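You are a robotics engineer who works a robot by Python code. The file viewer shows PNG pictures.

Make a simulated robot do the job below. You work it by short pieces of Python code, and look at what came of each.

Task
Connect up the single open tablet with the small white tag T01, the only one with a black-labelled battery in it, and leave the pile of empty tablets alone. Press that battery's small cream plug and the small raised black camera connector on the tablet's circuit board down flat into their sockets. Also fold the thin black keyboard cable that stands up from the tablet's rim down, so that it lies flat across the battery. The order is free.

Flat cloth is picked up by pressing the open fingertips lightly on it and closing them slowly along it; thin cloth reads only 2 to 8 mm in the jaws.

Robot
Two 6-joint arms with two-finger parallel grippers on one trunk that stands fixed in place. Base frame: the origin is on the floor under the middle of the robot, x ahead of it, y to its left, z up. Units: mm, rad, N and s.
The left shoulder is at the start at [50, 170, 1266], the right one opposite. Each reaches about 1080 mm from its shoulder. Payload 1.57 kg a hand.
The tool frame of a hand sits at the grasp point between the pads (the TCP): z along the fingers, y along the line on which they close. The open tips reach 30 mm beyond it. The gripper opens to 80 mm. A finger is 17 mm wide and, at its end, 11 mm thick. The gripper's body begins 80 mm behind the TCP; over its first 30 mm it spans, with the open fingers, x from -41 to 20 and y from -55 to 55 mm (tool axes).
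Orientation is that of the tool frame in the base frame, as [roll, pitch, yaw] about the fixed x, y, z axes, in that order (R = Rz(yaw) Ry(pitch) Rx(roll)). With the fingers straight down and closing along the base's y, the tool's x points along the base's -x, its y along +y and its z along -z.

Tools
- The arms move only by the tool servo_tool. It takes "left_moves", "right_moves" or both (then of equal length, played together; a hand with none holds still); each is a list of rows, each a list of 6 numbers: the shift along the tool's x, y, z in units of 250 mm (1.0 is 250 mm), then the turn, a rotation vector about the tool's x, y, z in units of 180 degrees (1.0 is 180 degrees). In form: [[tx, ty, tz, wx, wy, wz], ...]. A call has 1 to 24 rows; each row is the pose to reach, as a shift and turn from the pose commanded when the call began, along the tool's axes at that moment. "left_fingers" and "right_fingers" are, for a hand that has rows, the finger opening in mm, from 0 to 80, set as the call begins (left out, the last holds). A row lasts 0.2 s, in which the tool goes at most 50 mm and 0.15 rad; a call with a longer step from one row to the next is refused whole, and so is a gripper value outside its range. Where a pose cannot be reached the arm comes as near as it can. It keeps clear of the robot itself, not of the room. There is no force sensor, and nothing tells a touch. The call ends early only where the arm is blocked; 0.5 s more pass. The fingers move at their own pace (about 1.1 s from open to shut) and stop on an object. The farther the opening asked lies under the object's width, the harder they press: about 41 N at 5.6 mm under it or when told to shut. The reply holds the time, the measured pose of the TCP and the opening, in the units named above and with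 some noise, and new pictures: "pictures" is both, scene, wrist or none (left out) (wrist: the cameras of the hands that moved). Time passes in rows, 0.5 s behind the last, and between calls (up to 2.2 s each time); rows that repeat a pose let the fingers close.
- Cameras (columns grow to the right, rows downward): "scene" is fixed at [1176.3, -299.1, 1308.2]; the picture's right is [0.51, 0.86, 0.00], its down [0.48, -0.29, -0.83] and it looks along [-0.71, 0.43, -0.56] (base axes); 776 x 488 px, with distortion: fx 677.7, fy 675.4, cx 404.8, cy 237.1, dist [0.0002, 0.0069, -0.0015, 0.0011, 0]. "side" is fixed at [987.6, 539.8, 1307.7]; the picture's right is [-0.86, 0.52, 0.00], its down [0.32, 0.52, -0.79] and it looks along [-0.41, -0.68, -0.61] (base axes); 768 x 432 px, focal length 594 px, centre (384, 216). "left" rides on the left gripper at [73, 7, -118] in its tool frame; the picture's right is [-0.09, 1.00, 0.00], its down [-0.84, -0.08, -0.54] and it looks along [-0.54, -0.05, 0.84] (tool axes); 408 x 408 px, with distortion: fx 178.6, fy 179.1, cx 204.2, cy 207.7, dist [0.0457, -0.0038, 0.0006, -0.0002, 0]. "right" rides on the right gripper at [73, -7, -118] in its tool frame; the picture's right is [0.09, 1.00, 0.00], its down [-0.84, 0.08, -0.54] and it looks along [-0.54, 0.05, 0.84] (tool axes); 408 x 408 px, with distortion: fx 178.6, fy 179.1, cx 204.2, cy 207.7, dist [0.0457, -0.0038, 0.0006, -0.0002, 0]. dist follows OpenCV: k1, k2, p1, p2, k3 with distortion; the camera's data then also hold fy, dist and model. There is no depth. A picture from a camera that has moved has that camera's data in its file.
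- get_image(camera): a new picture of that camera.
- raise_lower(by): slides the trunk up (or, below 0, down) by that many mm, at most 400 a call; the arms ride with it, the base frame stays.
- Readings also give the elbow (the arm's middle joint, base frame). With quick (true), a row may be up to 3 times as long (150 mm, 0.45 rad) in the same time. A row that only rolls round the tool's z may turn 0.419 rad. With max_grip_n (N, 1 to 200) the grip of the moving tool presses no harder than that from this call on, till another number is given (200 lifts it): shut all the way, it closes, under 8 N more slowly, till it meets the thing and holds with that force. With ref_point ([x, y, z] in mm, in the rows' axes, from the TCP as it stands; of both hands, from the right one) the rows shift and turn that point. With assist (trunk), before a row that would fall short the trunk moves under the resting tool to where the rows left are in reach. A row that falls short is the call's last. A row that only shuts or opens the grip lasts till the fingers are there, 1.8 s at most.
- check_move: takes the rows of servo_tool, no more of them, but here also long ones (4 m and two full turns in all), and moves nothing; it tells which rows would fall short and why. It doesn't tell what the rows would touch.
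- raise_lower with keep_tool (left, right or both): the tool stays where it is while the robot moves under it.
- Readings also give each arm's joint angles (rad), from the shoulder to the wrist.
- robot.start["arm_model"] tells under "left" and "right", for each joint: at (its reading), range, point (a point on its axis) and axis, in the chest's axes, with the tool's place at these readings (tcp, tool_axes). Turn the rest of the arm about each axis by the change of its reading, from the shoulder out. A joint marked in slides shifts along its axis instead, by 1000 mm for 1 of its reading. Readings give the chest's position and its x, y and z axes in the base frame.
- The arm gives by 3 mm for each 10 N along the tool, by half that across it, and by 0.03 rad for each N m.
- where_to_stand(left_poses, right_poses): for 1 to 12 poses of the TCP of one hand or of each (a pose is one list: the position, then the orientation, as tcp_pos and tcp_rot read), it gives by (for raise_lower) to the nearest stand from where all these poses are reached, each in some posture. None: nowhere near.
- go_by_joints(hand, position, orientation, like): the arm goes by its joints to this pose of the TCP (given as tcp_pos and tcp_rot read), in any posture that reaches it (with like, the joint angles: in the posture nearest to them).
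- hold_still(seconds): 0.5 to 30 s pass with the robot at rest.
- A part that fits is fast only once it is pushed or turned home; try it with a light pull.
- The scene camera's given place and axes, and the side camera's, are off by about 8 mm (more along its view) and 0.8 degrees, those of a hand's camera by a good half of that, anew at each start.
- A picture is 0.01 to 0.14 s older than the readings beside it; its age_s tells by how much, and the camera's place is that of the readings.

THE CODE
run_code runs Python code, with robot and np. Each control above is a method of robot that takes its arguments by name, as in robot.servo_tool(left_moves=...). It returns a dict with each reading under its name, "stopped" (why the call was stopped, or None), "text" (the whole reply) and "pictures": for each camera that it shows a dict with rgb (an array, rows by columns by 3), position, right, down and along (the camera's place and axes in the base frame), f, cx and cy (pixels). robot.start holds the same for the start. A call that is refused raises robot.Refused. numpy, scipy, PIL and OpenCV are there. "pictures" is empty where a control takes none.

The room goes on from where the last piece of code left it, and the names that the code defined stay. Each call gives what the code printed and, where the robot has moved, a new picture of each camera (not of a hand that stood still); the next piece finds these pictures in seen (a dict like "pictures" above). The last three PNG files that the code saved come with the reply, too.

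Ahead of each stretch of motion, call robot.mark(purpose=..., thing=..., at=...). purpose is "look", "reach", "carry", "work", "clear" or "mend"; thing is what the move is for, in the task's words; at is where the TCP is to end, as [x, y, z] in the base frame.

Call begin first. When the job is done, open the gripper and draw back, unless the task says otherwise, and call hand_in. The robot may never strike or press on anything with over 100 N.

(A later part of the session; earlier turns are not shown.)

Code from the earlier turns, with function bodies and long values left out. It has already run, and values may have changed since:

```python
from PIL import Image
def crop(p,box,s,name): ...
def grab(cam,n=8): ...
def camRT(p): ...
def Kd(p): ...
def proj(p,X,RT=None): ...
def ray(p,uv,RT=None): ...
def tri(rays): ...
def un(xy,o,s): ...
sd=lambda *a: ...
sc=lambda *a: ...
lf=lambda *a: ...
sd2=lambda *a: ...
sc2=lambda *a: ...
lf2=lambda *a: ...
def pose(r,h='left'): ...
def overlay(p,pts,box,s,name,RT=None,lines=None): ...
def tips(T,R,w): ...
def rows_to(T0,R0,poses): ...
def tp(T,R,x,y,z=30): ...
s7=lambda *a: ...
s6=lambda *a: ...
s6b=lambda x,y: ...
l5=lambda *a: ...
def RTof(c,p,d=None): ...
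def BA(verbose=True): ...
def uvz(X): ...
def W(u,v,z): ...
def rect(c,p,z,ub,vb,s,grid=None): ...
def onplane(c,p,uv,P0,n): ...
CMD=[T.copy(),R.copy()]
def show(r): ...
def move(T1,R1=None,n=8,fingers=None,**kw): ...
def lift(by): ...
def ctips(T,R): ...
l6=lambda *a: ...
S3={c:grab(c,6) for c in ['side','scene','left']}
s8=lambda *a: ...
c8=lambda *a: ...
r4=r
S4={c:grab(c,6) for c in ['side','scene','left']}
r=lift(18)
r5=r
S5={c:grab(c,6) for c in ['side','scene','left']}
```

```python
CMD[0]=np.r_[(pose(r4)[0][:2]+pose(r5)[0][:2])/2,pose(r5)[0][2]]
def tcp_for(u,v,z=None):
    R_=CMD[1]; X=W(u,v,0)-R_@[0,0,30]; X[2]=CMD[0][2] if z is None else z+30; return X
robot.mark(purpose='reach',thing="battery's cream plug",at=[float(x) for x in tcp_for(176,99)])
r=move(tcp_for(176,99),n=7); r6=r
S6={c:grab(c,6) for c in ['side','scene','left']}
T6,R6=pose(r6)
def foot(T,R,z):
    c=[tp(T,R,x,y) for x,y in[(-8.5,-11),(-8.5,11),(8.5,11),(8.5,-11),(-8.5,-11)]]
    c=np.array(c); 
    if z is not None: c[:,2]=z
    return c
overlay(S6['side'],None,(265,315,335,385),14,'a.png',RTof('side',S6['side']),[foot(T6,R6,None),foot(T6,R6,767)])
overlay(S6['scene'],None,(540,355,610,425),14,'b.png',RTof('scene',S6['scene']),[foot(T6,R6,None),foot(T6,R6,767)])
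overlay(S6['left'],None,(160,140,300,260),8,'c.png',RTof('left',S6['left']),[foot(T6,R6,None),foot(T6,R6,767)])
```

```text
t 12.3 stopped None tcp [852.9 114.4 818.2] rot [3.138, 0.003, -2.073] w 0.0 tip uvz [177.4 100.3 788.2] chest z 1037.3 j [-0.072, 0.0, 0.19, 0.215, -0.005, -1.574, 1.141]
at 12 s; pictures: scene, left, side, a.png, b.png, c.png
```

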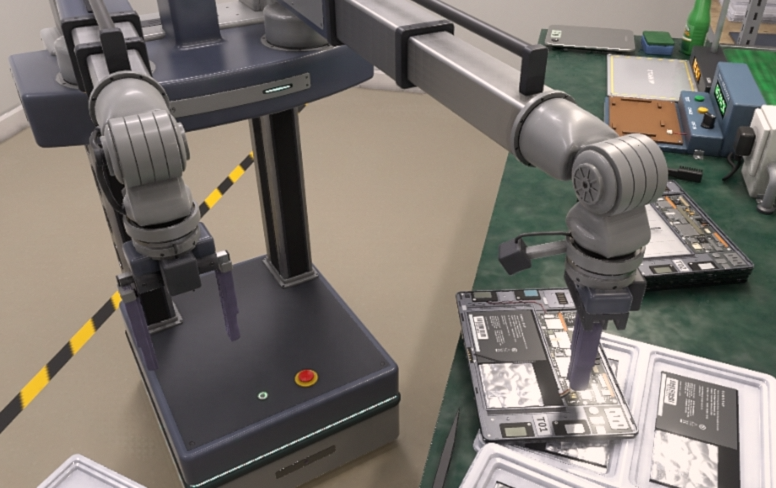

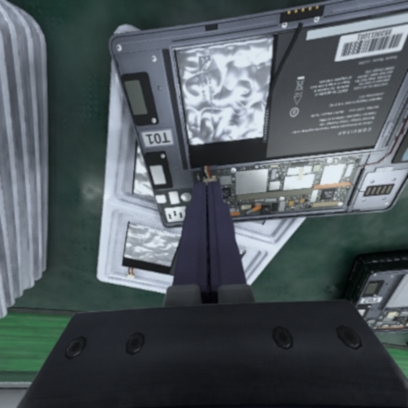

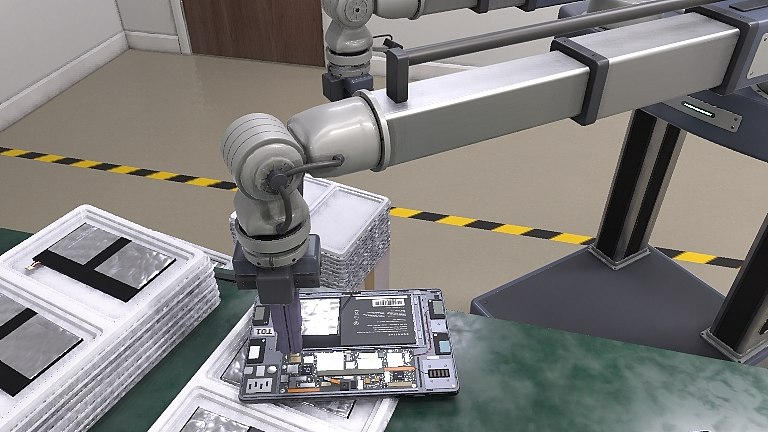

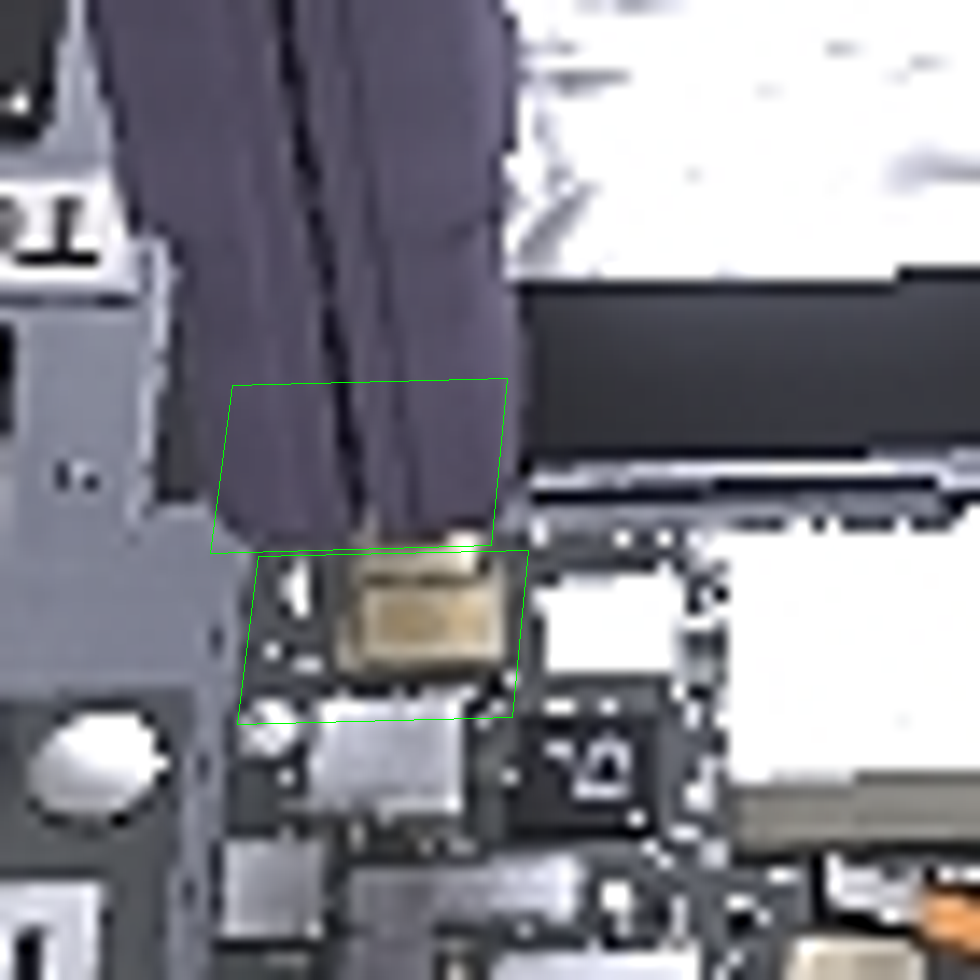

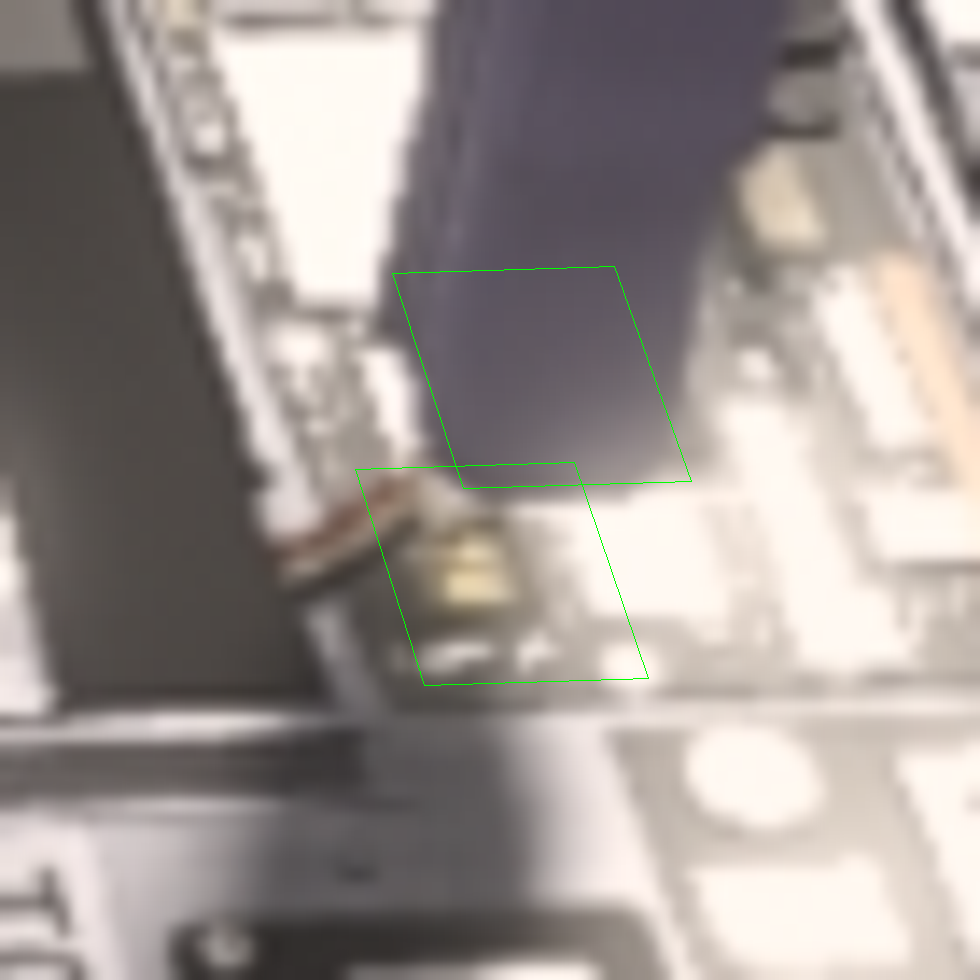

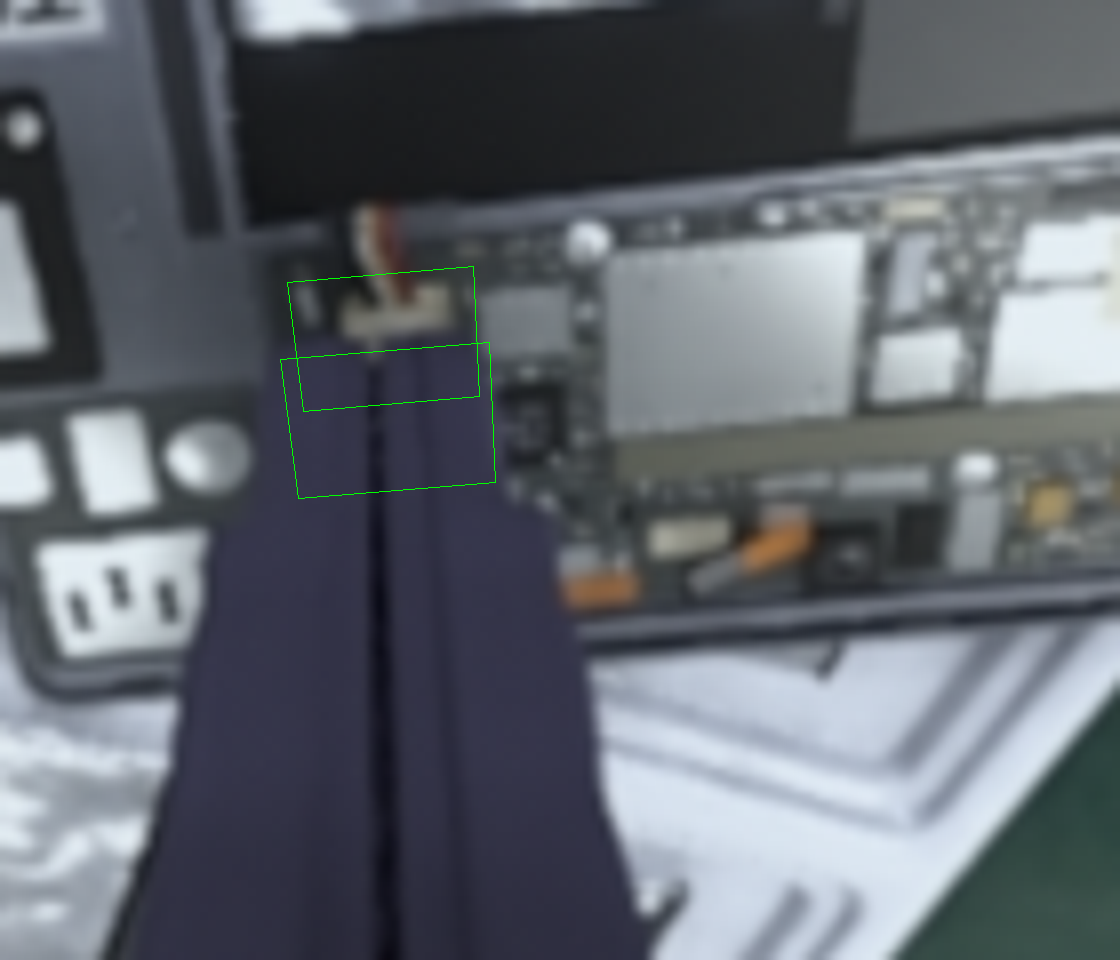

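```python
robot.mark(purpose='work',thing="battery's cream plug",at=[float(x) for x in CMD[0]+[0,0,-21]])
r=lift(-21); r7=r
S7={c:grab(c,6) for c in ['side','scene','left']}
T7,R7=pose(r7)
overlay(S7['side'],None,(265,315,335,385),14,'a.png',RTof('side',S7['side']),[foot(T7,R7,None)])
overlay(S7['scene'],None,(540,355,610,425),14,'b.png',RTof('scene',S7['scene']),[foot(T7,R7,None)])
overlay(S7['left'],None,(160,140,300,260),8,'c.png',RTof('left',S7['left']),[foot(T7,R7,None)])
```

```text
t 13.0 stopped None tcp [852.7 114.9 798.5] rot [-3.141, 0.006, -2.071] w 0.0 tip uvz [177.1 100.7 768.5] chest z 1017.0 j [-0.07, 0.0, 0.19, 0.216, -0.005, -1.571, 1.14]
at 13 s; pictures: scene, right, left, side, a.png, b.png, c.png
```

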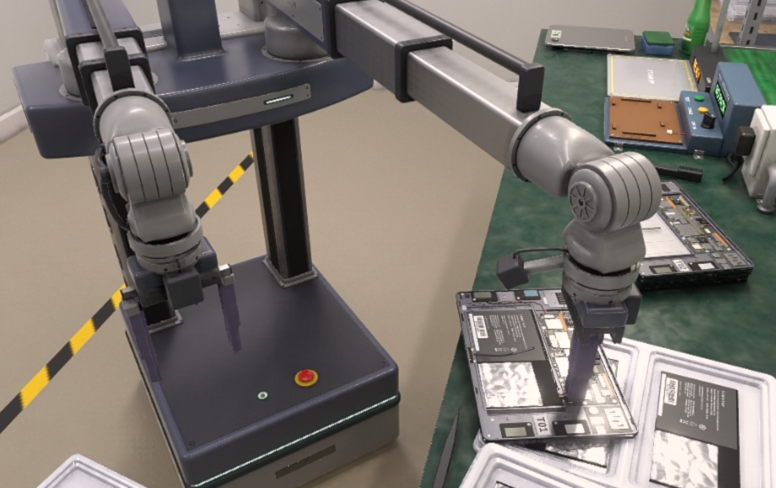

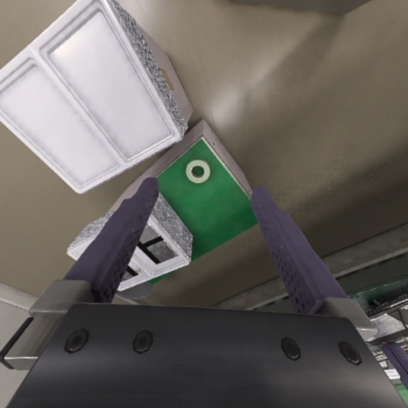

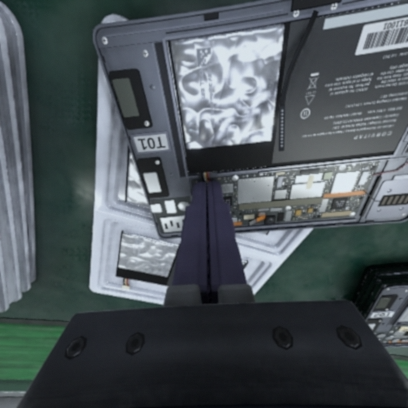

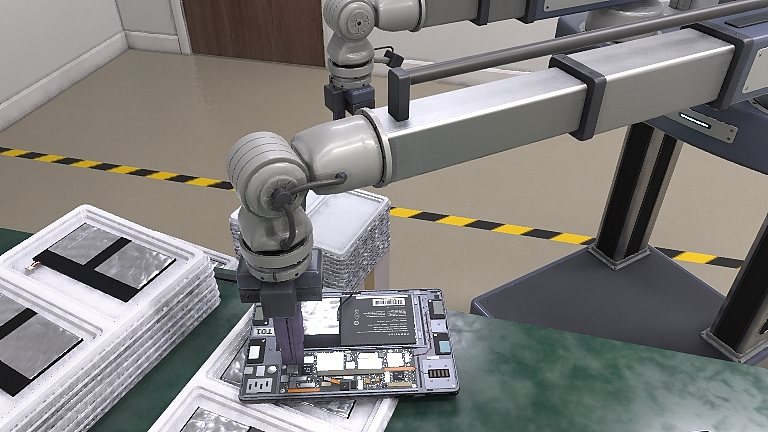

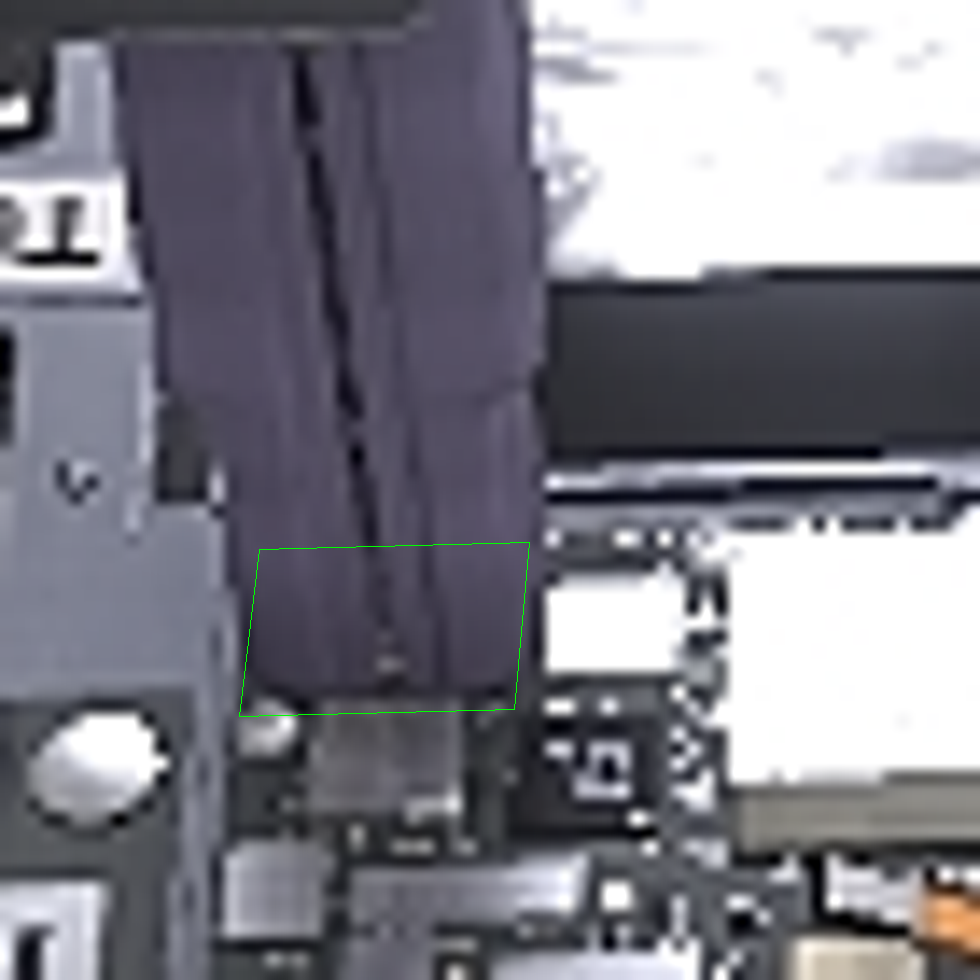

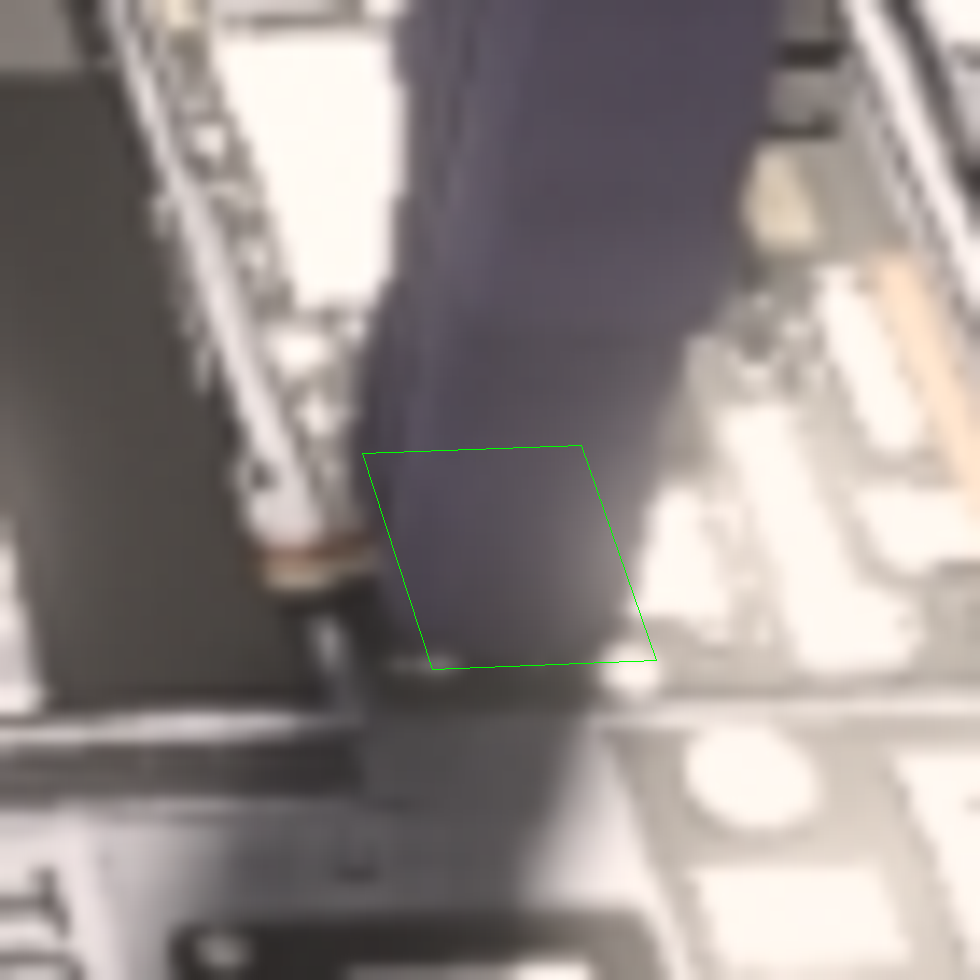

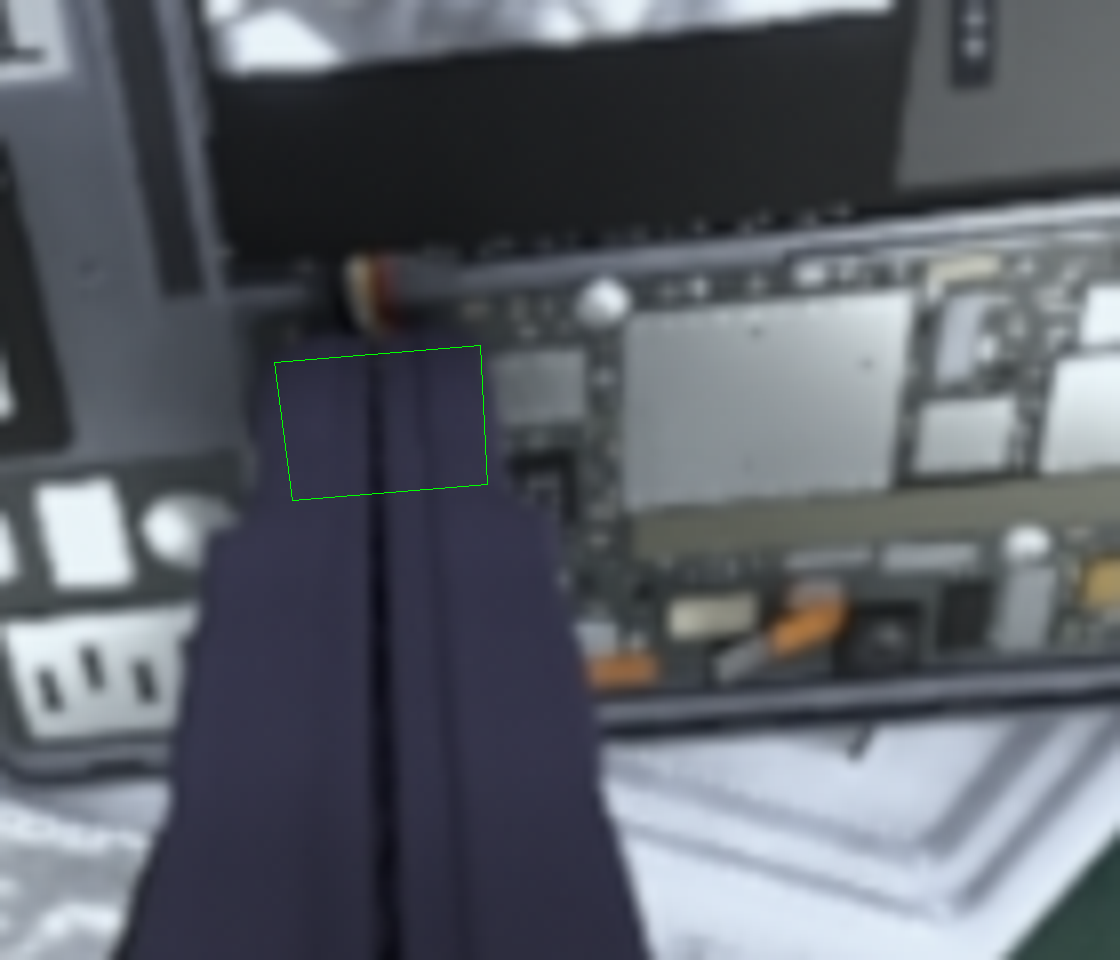

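```python
r=lift(-2); r8=r
print(r['text'])
S8={c:grab(c,6) for c in ['side','scene','left']}
a=overlay(S7['scene'],None,(545,375,600,420),14,None); b=overlay(S8['scene'],None,(545,375,600,420),14,None)
Image.fromarray(np.hstack([a,b])).save('a.png')
a=overlay(S7['side'],None,(270,335,325,380),14,None); b=overlay(S8['side'],None,(270,335,325,380),14,None)
Image.fromarray(np.hstack([a,b])).save('b.png')
```

```text
t 14.3 stopped the arm was blocked; the commanded pose is now the measured one tcp [852.5 114.9 798.2] rot [3.138, 0.002, -2.072] w 0.0 tip uvz [176.8 100.5 768.2] chest z 1017.2 j [-0.07, 0.0, 0.19, 0.216, -0.003, -1.576, 1.14]
time: 14.3
left_tcp_pos: [852.5, 114.9, 798.2]
left_tcp_rot: [3.138, 0.002, -2.072]
left_gripper_width: 0.0
left_joint angles: [-0.07, 0.0, 0.19, 0.216, -0.003, -1.576, 1.14]
left_elbow: [755.9, 120.3, 1015.7]
right_tcp_pos: [594.7, -217.5, 797.8]
right_tcp_rot: [-3.142, 0.002, -3.139]
right_gripper_width: 80.1
right_joint angles: [0.087, 0.0, 0.066, 0.082, 0.0, -1.571, -0.087]
right_elbow: [495.7, -209.4, 1020.2]
trunk travel left (down, up): [-522.0, 448.0]
chest position: [-3.0, -0.7, 1017.2]
chest axes: [[1.0, 0.0, 0.003], [0.0, 1.0, 0.0006], [-0.003, -0.0006, 1.0]]
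stopped: the arm was blocked; the commanded pose is now the measured one
at 15 s; pictures: scene, side, a.png, b.png
```

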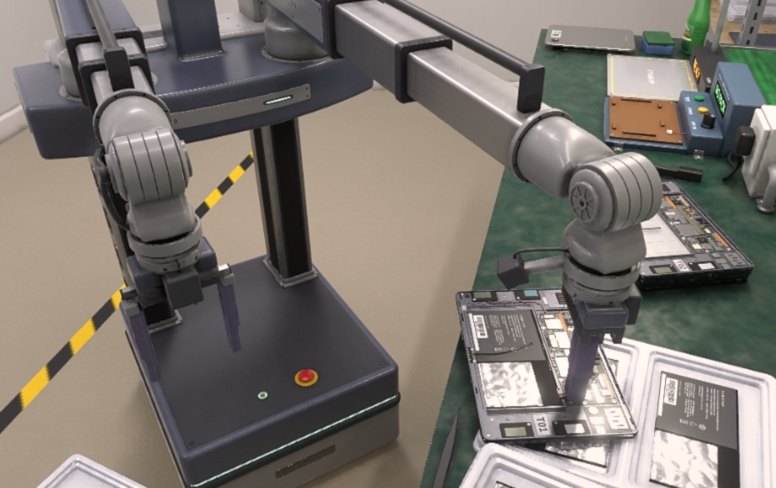

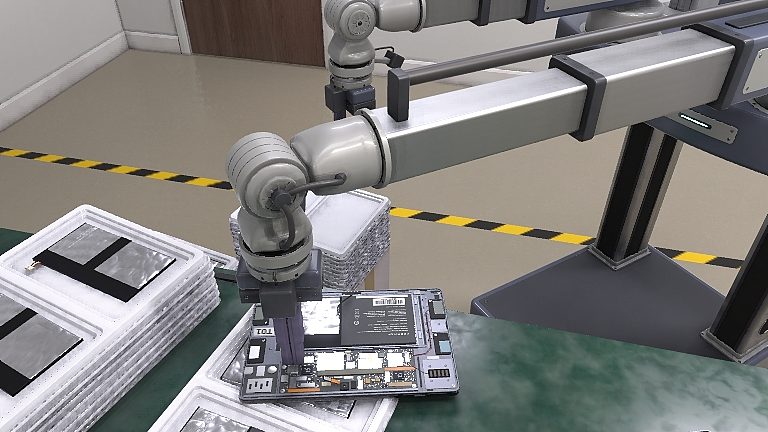

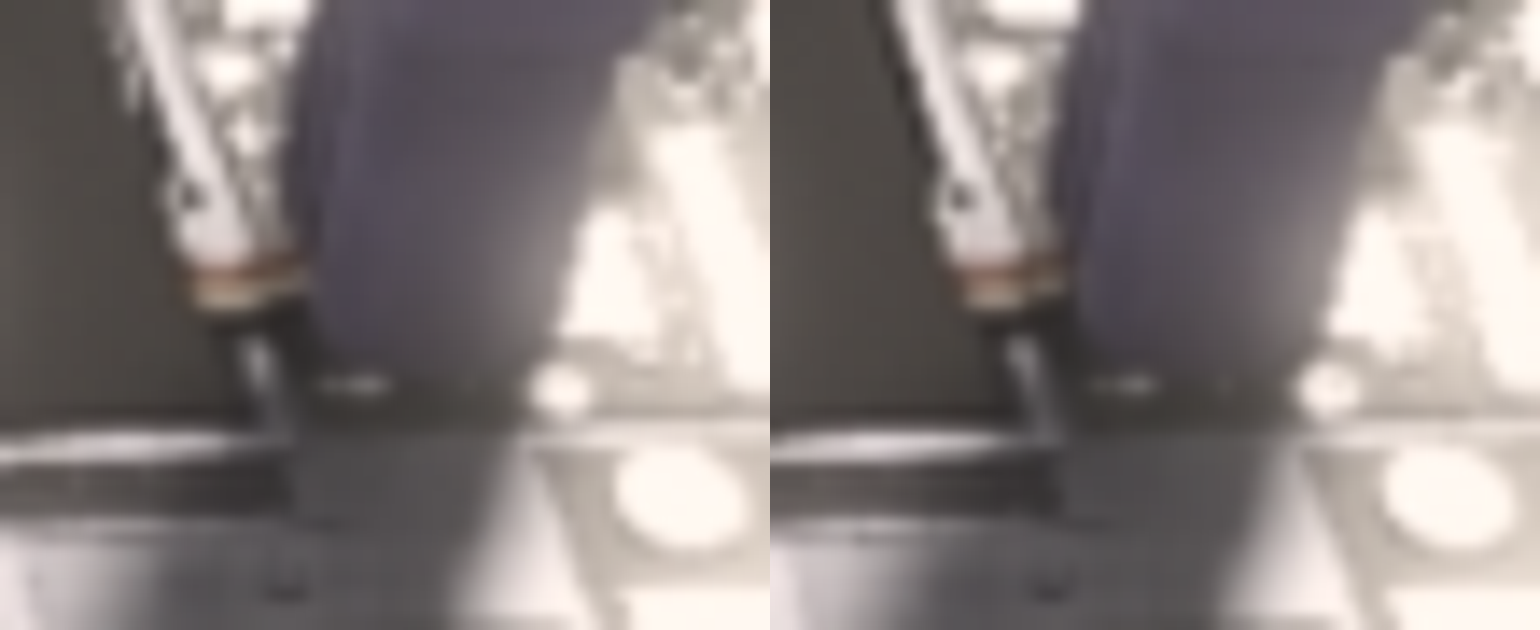

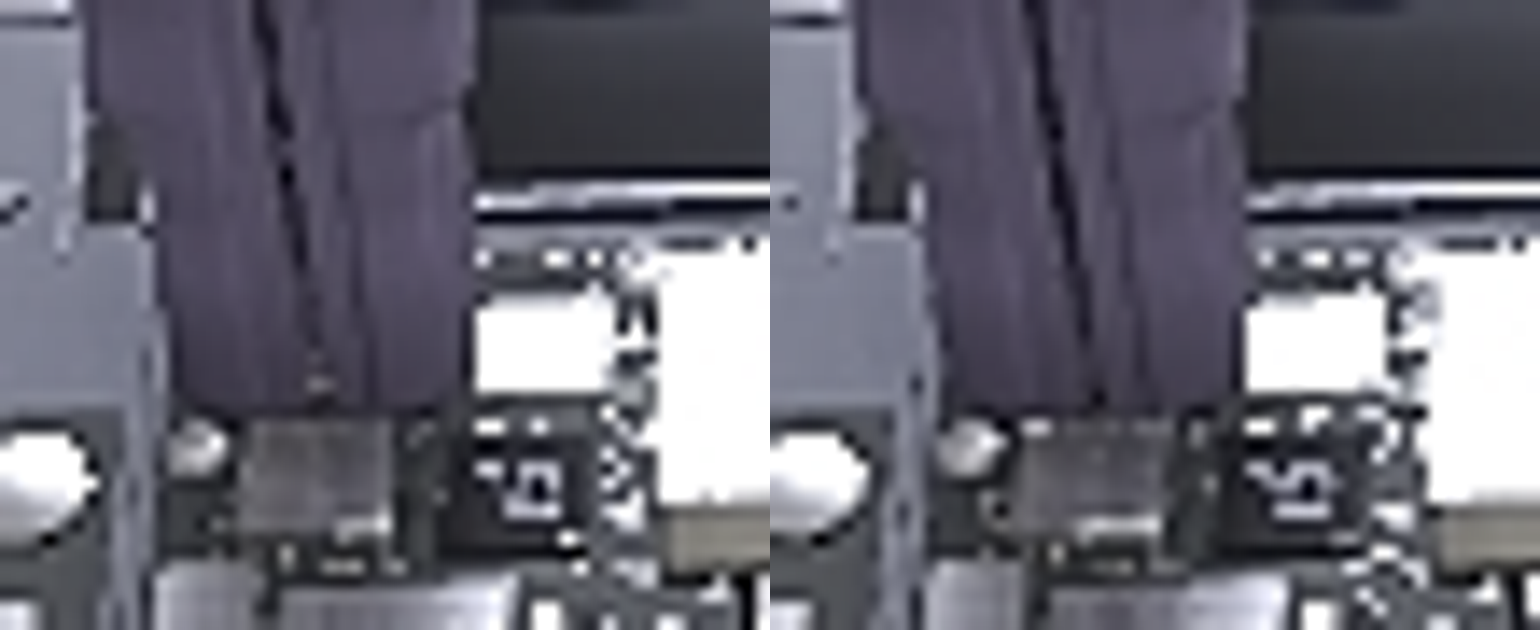

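```python
ims=[overlay(S['scene'],None,(465,325,555,380),8,None) for S in (S5,S6,S7,S8)]
Image.fromarray(np.vstack([np.hstack(ims[:2]),np.hstack(ims[2:])])).save('a.png')
ims=[overlay(S['side'],None,(305,280,395,350),8,None) for S in (S5,S6,S7,S8)]
Image.fromarray(np.vstack([np.hstack(ims[:2]),np.hstack(ims[2:])])).save('b.png')
ims=[overlay(S['left'],None,(240,0,350,180),4.5,None) for S in (S6,S7,S8)]
Image.fromarray(np.hstack(ims)).save('c.png')
```

```text
at 15 s; pictures: a.png, b.png, c.png
```

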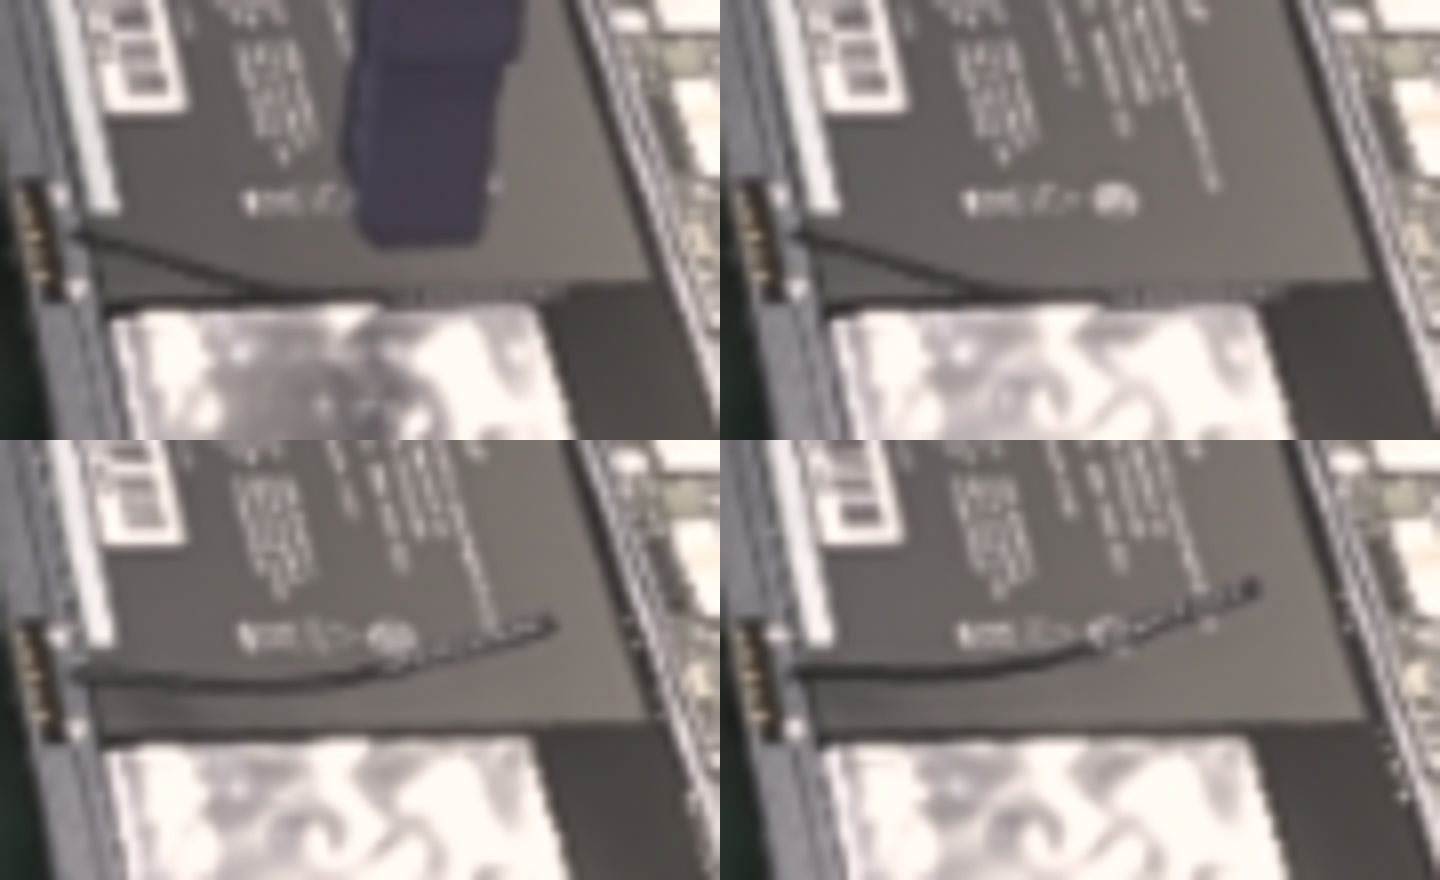

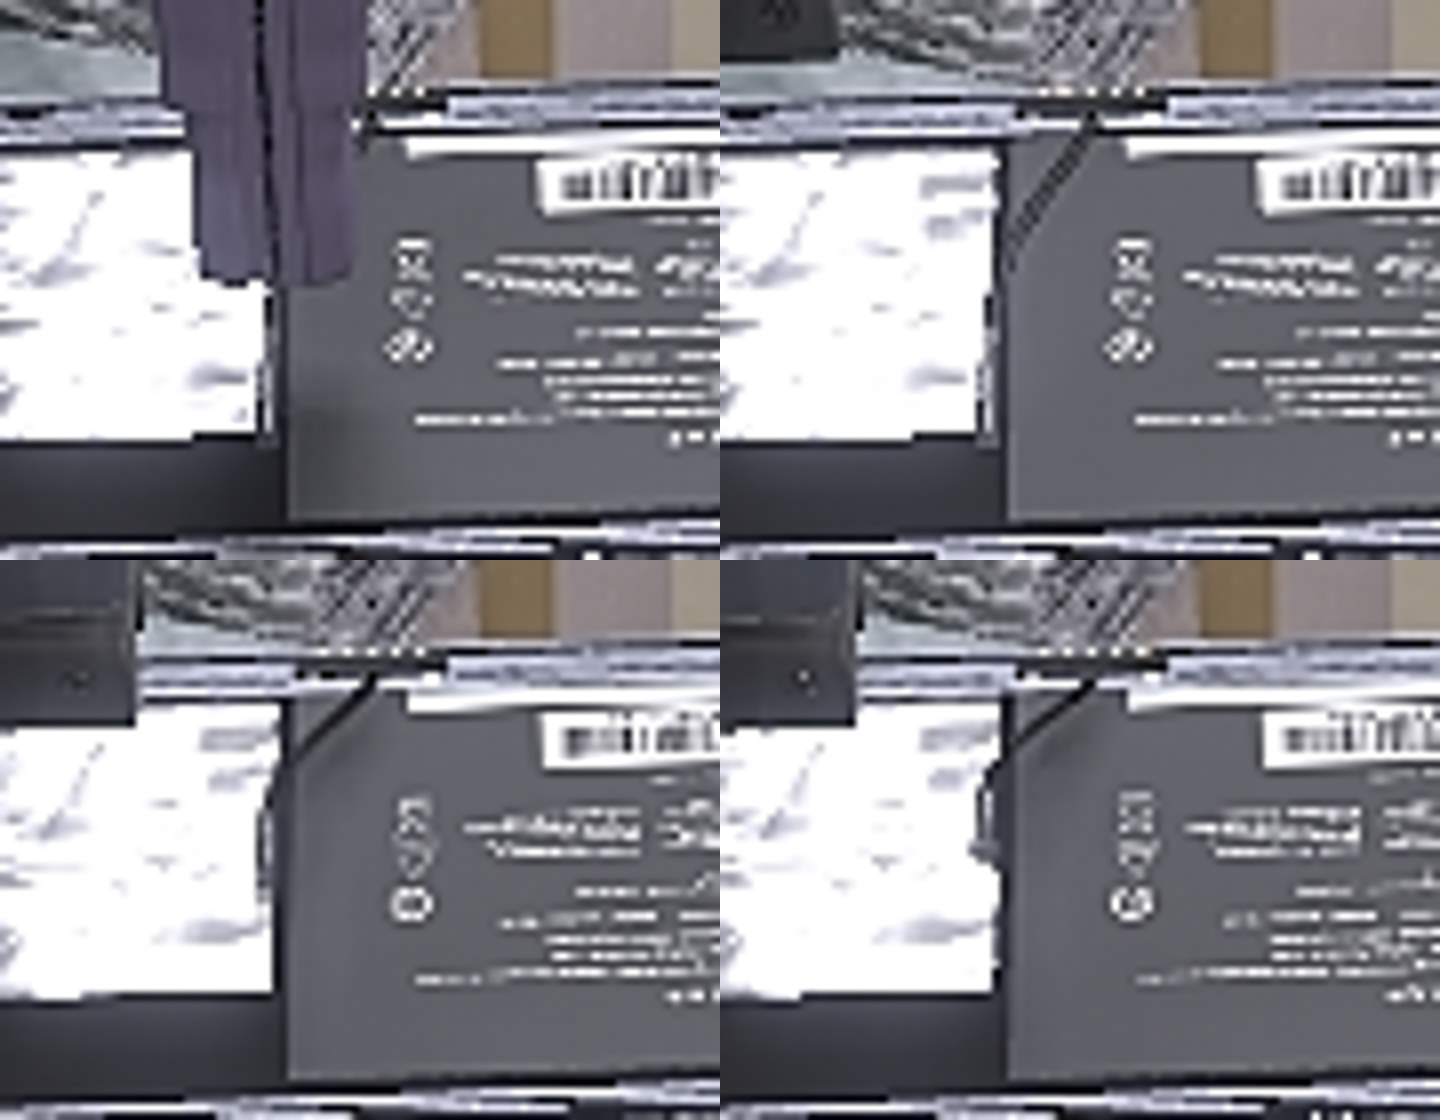

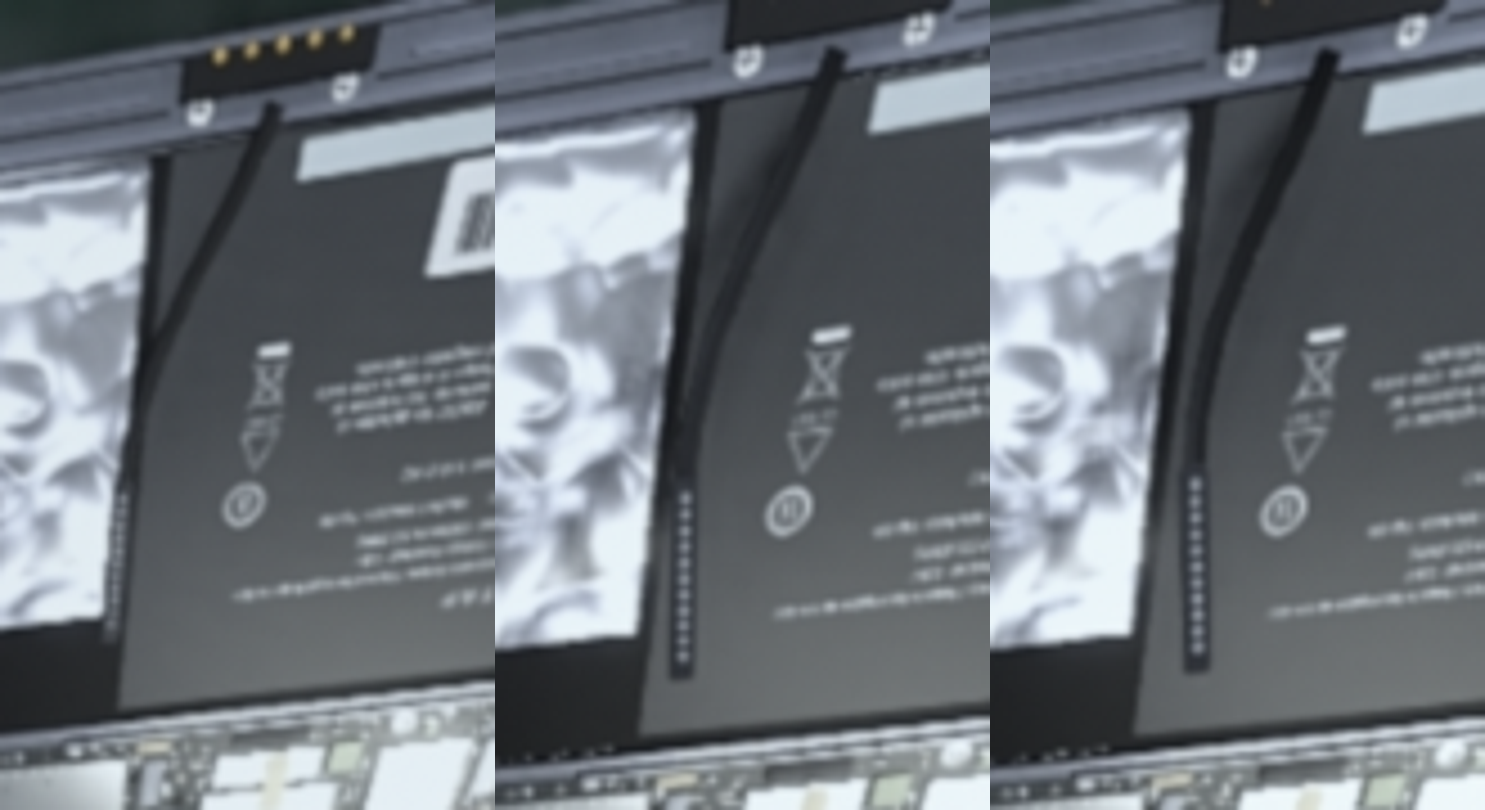

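```python
CMD[0],CMD[1]=pose(r8)
robot.mark(purpose='clear',thing="battery's cream plug",at=[float(x) for x in CMD[0]+[0,0,20]])
r=lift(20); r9=r
S9={c:grab(c,6) for c in ['side','scene','left']}
a=overlay(S6['scene'],None,(545,370,600,420),14,None); b=overlay(S9['scene'],None,(545,370,600,420),14,None)
Image.fromarray(np.hstack([a,b])).save('a.png')
a=overlay(S6['side'],None,(270,335,325,380),14,None); b=overlay(S9['side'],None,(270,335,325,380),14,None)
Image.fromarray(np.hstack([a,b])).save('b.png')
a=overlay(S6['left'],None,(180,150,290,230),7,None); b=overlay(S9['left'],None,(180,150,290,230),7,None)
Image.fromarray(np.hstack([a,b])).save('c.png')
```

```text
t 15.6 stopped None tcp [852.9 113.9 815.4] rot [3.137, 0.003, -2.072] w 0.0 tip uvz [177.6  99.8 785.4] chest z 1035.2 j [-0.07, 0.0, 0.19, 0.216, -0.005, -1.574, 1.14]
at 16 s; pictures: scene, right, left, side, a.png, b.png, c.png
```

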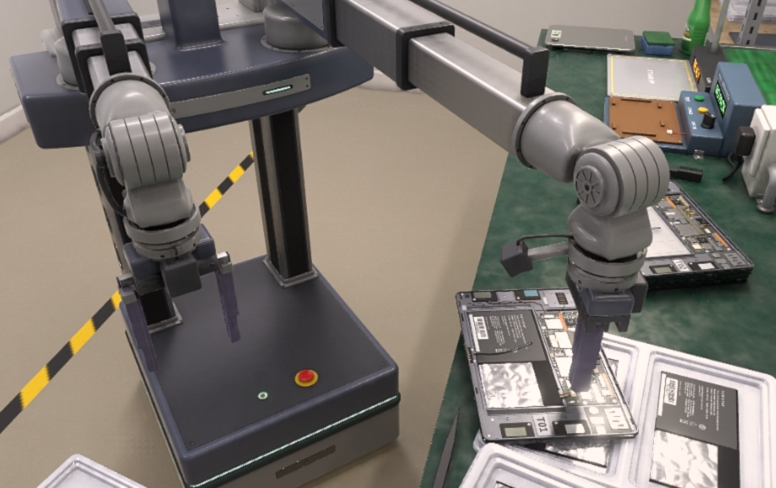

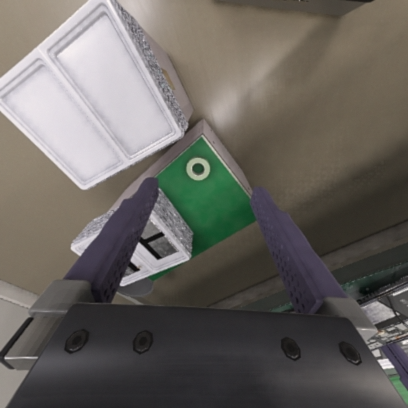

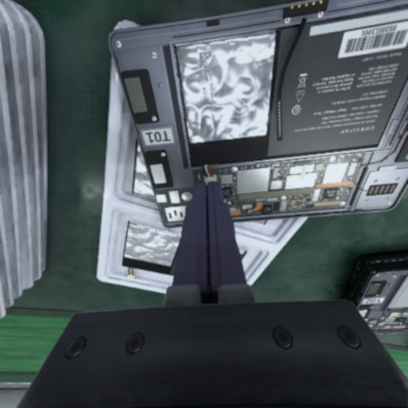

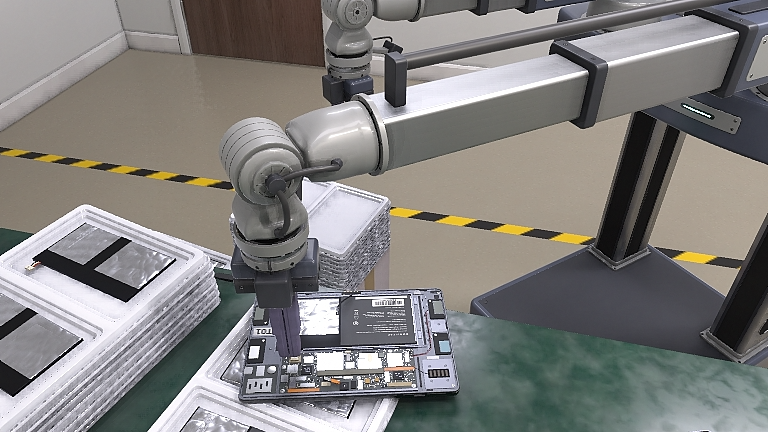

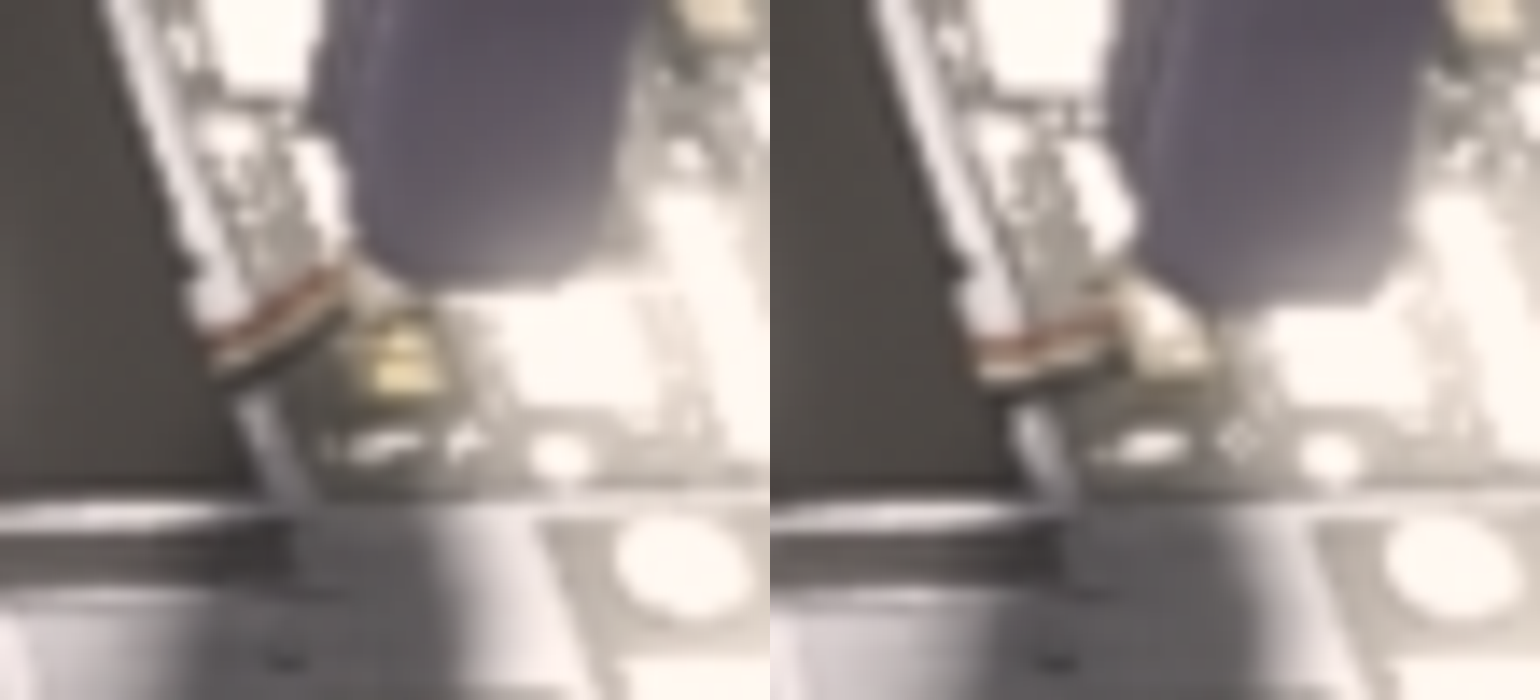

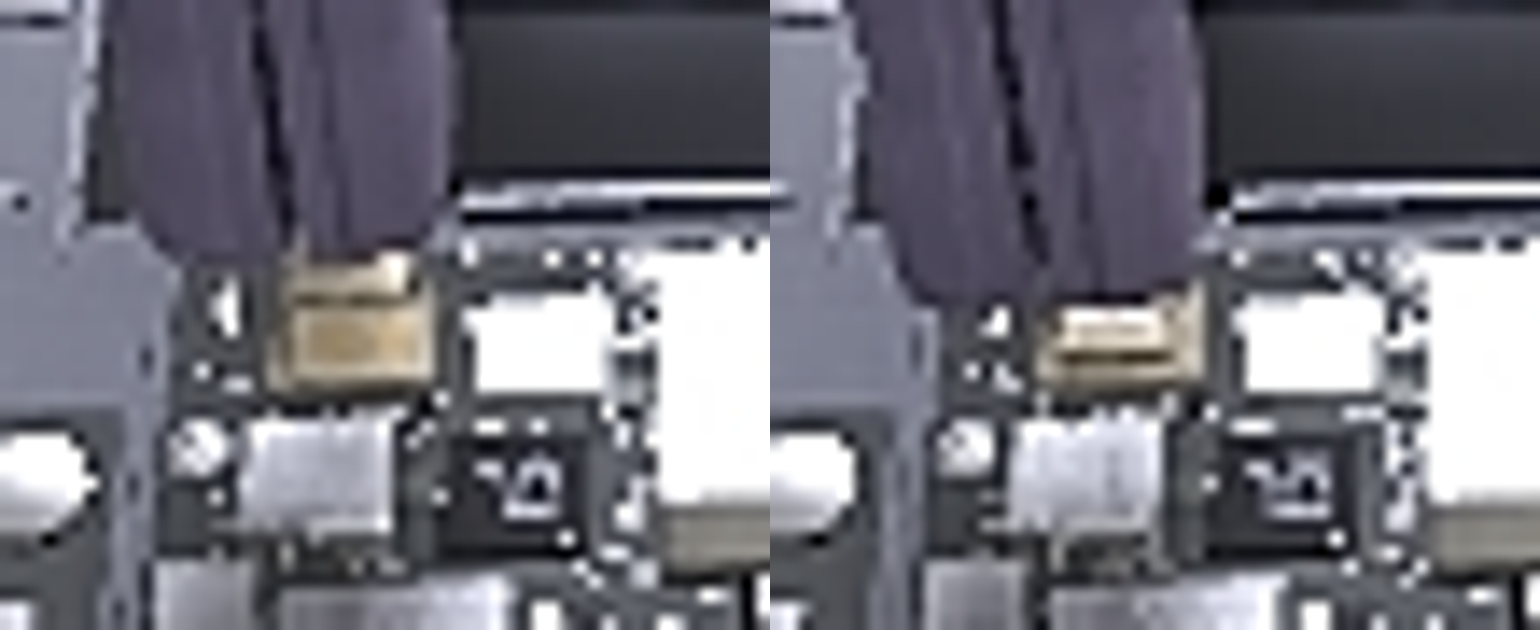

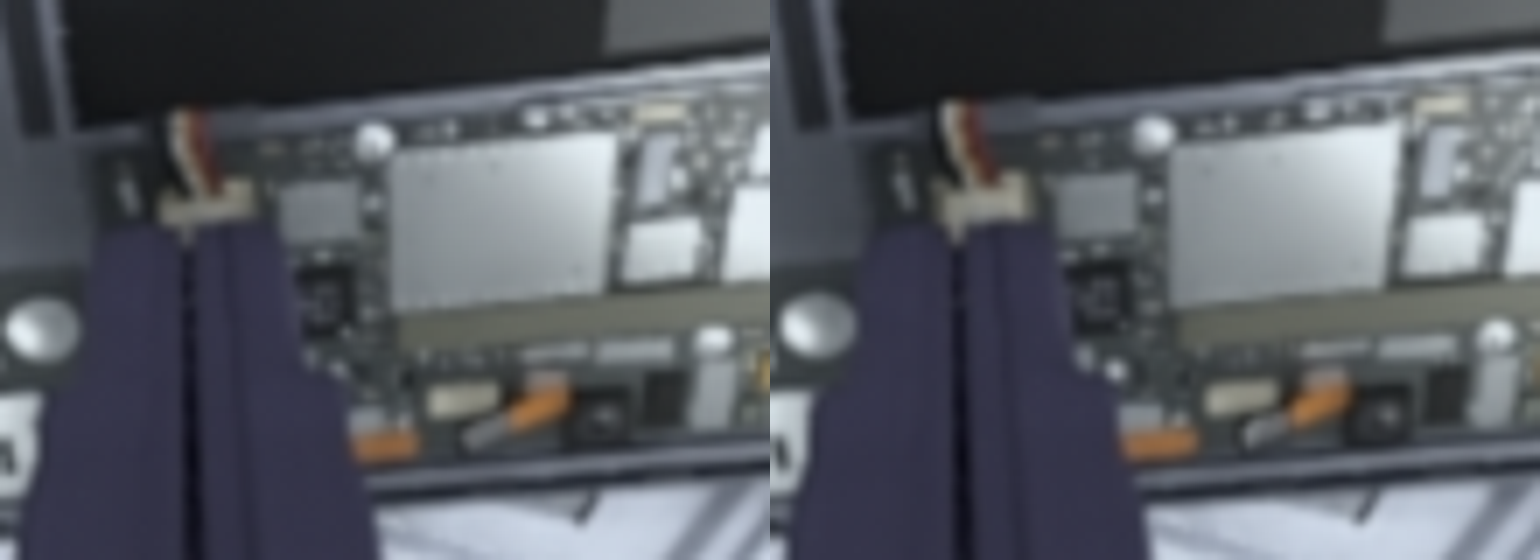

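```python
Image.fromarray(rect('left',S9['left'],766.5,(100,200),(80,155),11,10)).save('a.png')
Image.fromarray(rect('side',S9['side'],766.5,(100,200),(80,155),11,10)).save('b.png')
Image.fromarray(rect('scene',S5['scene'],766.5,(100,200),(80,155),11,10)).save('c.png')
```

```text
at 16 s; pictures: a.png, b.png, c.png
```

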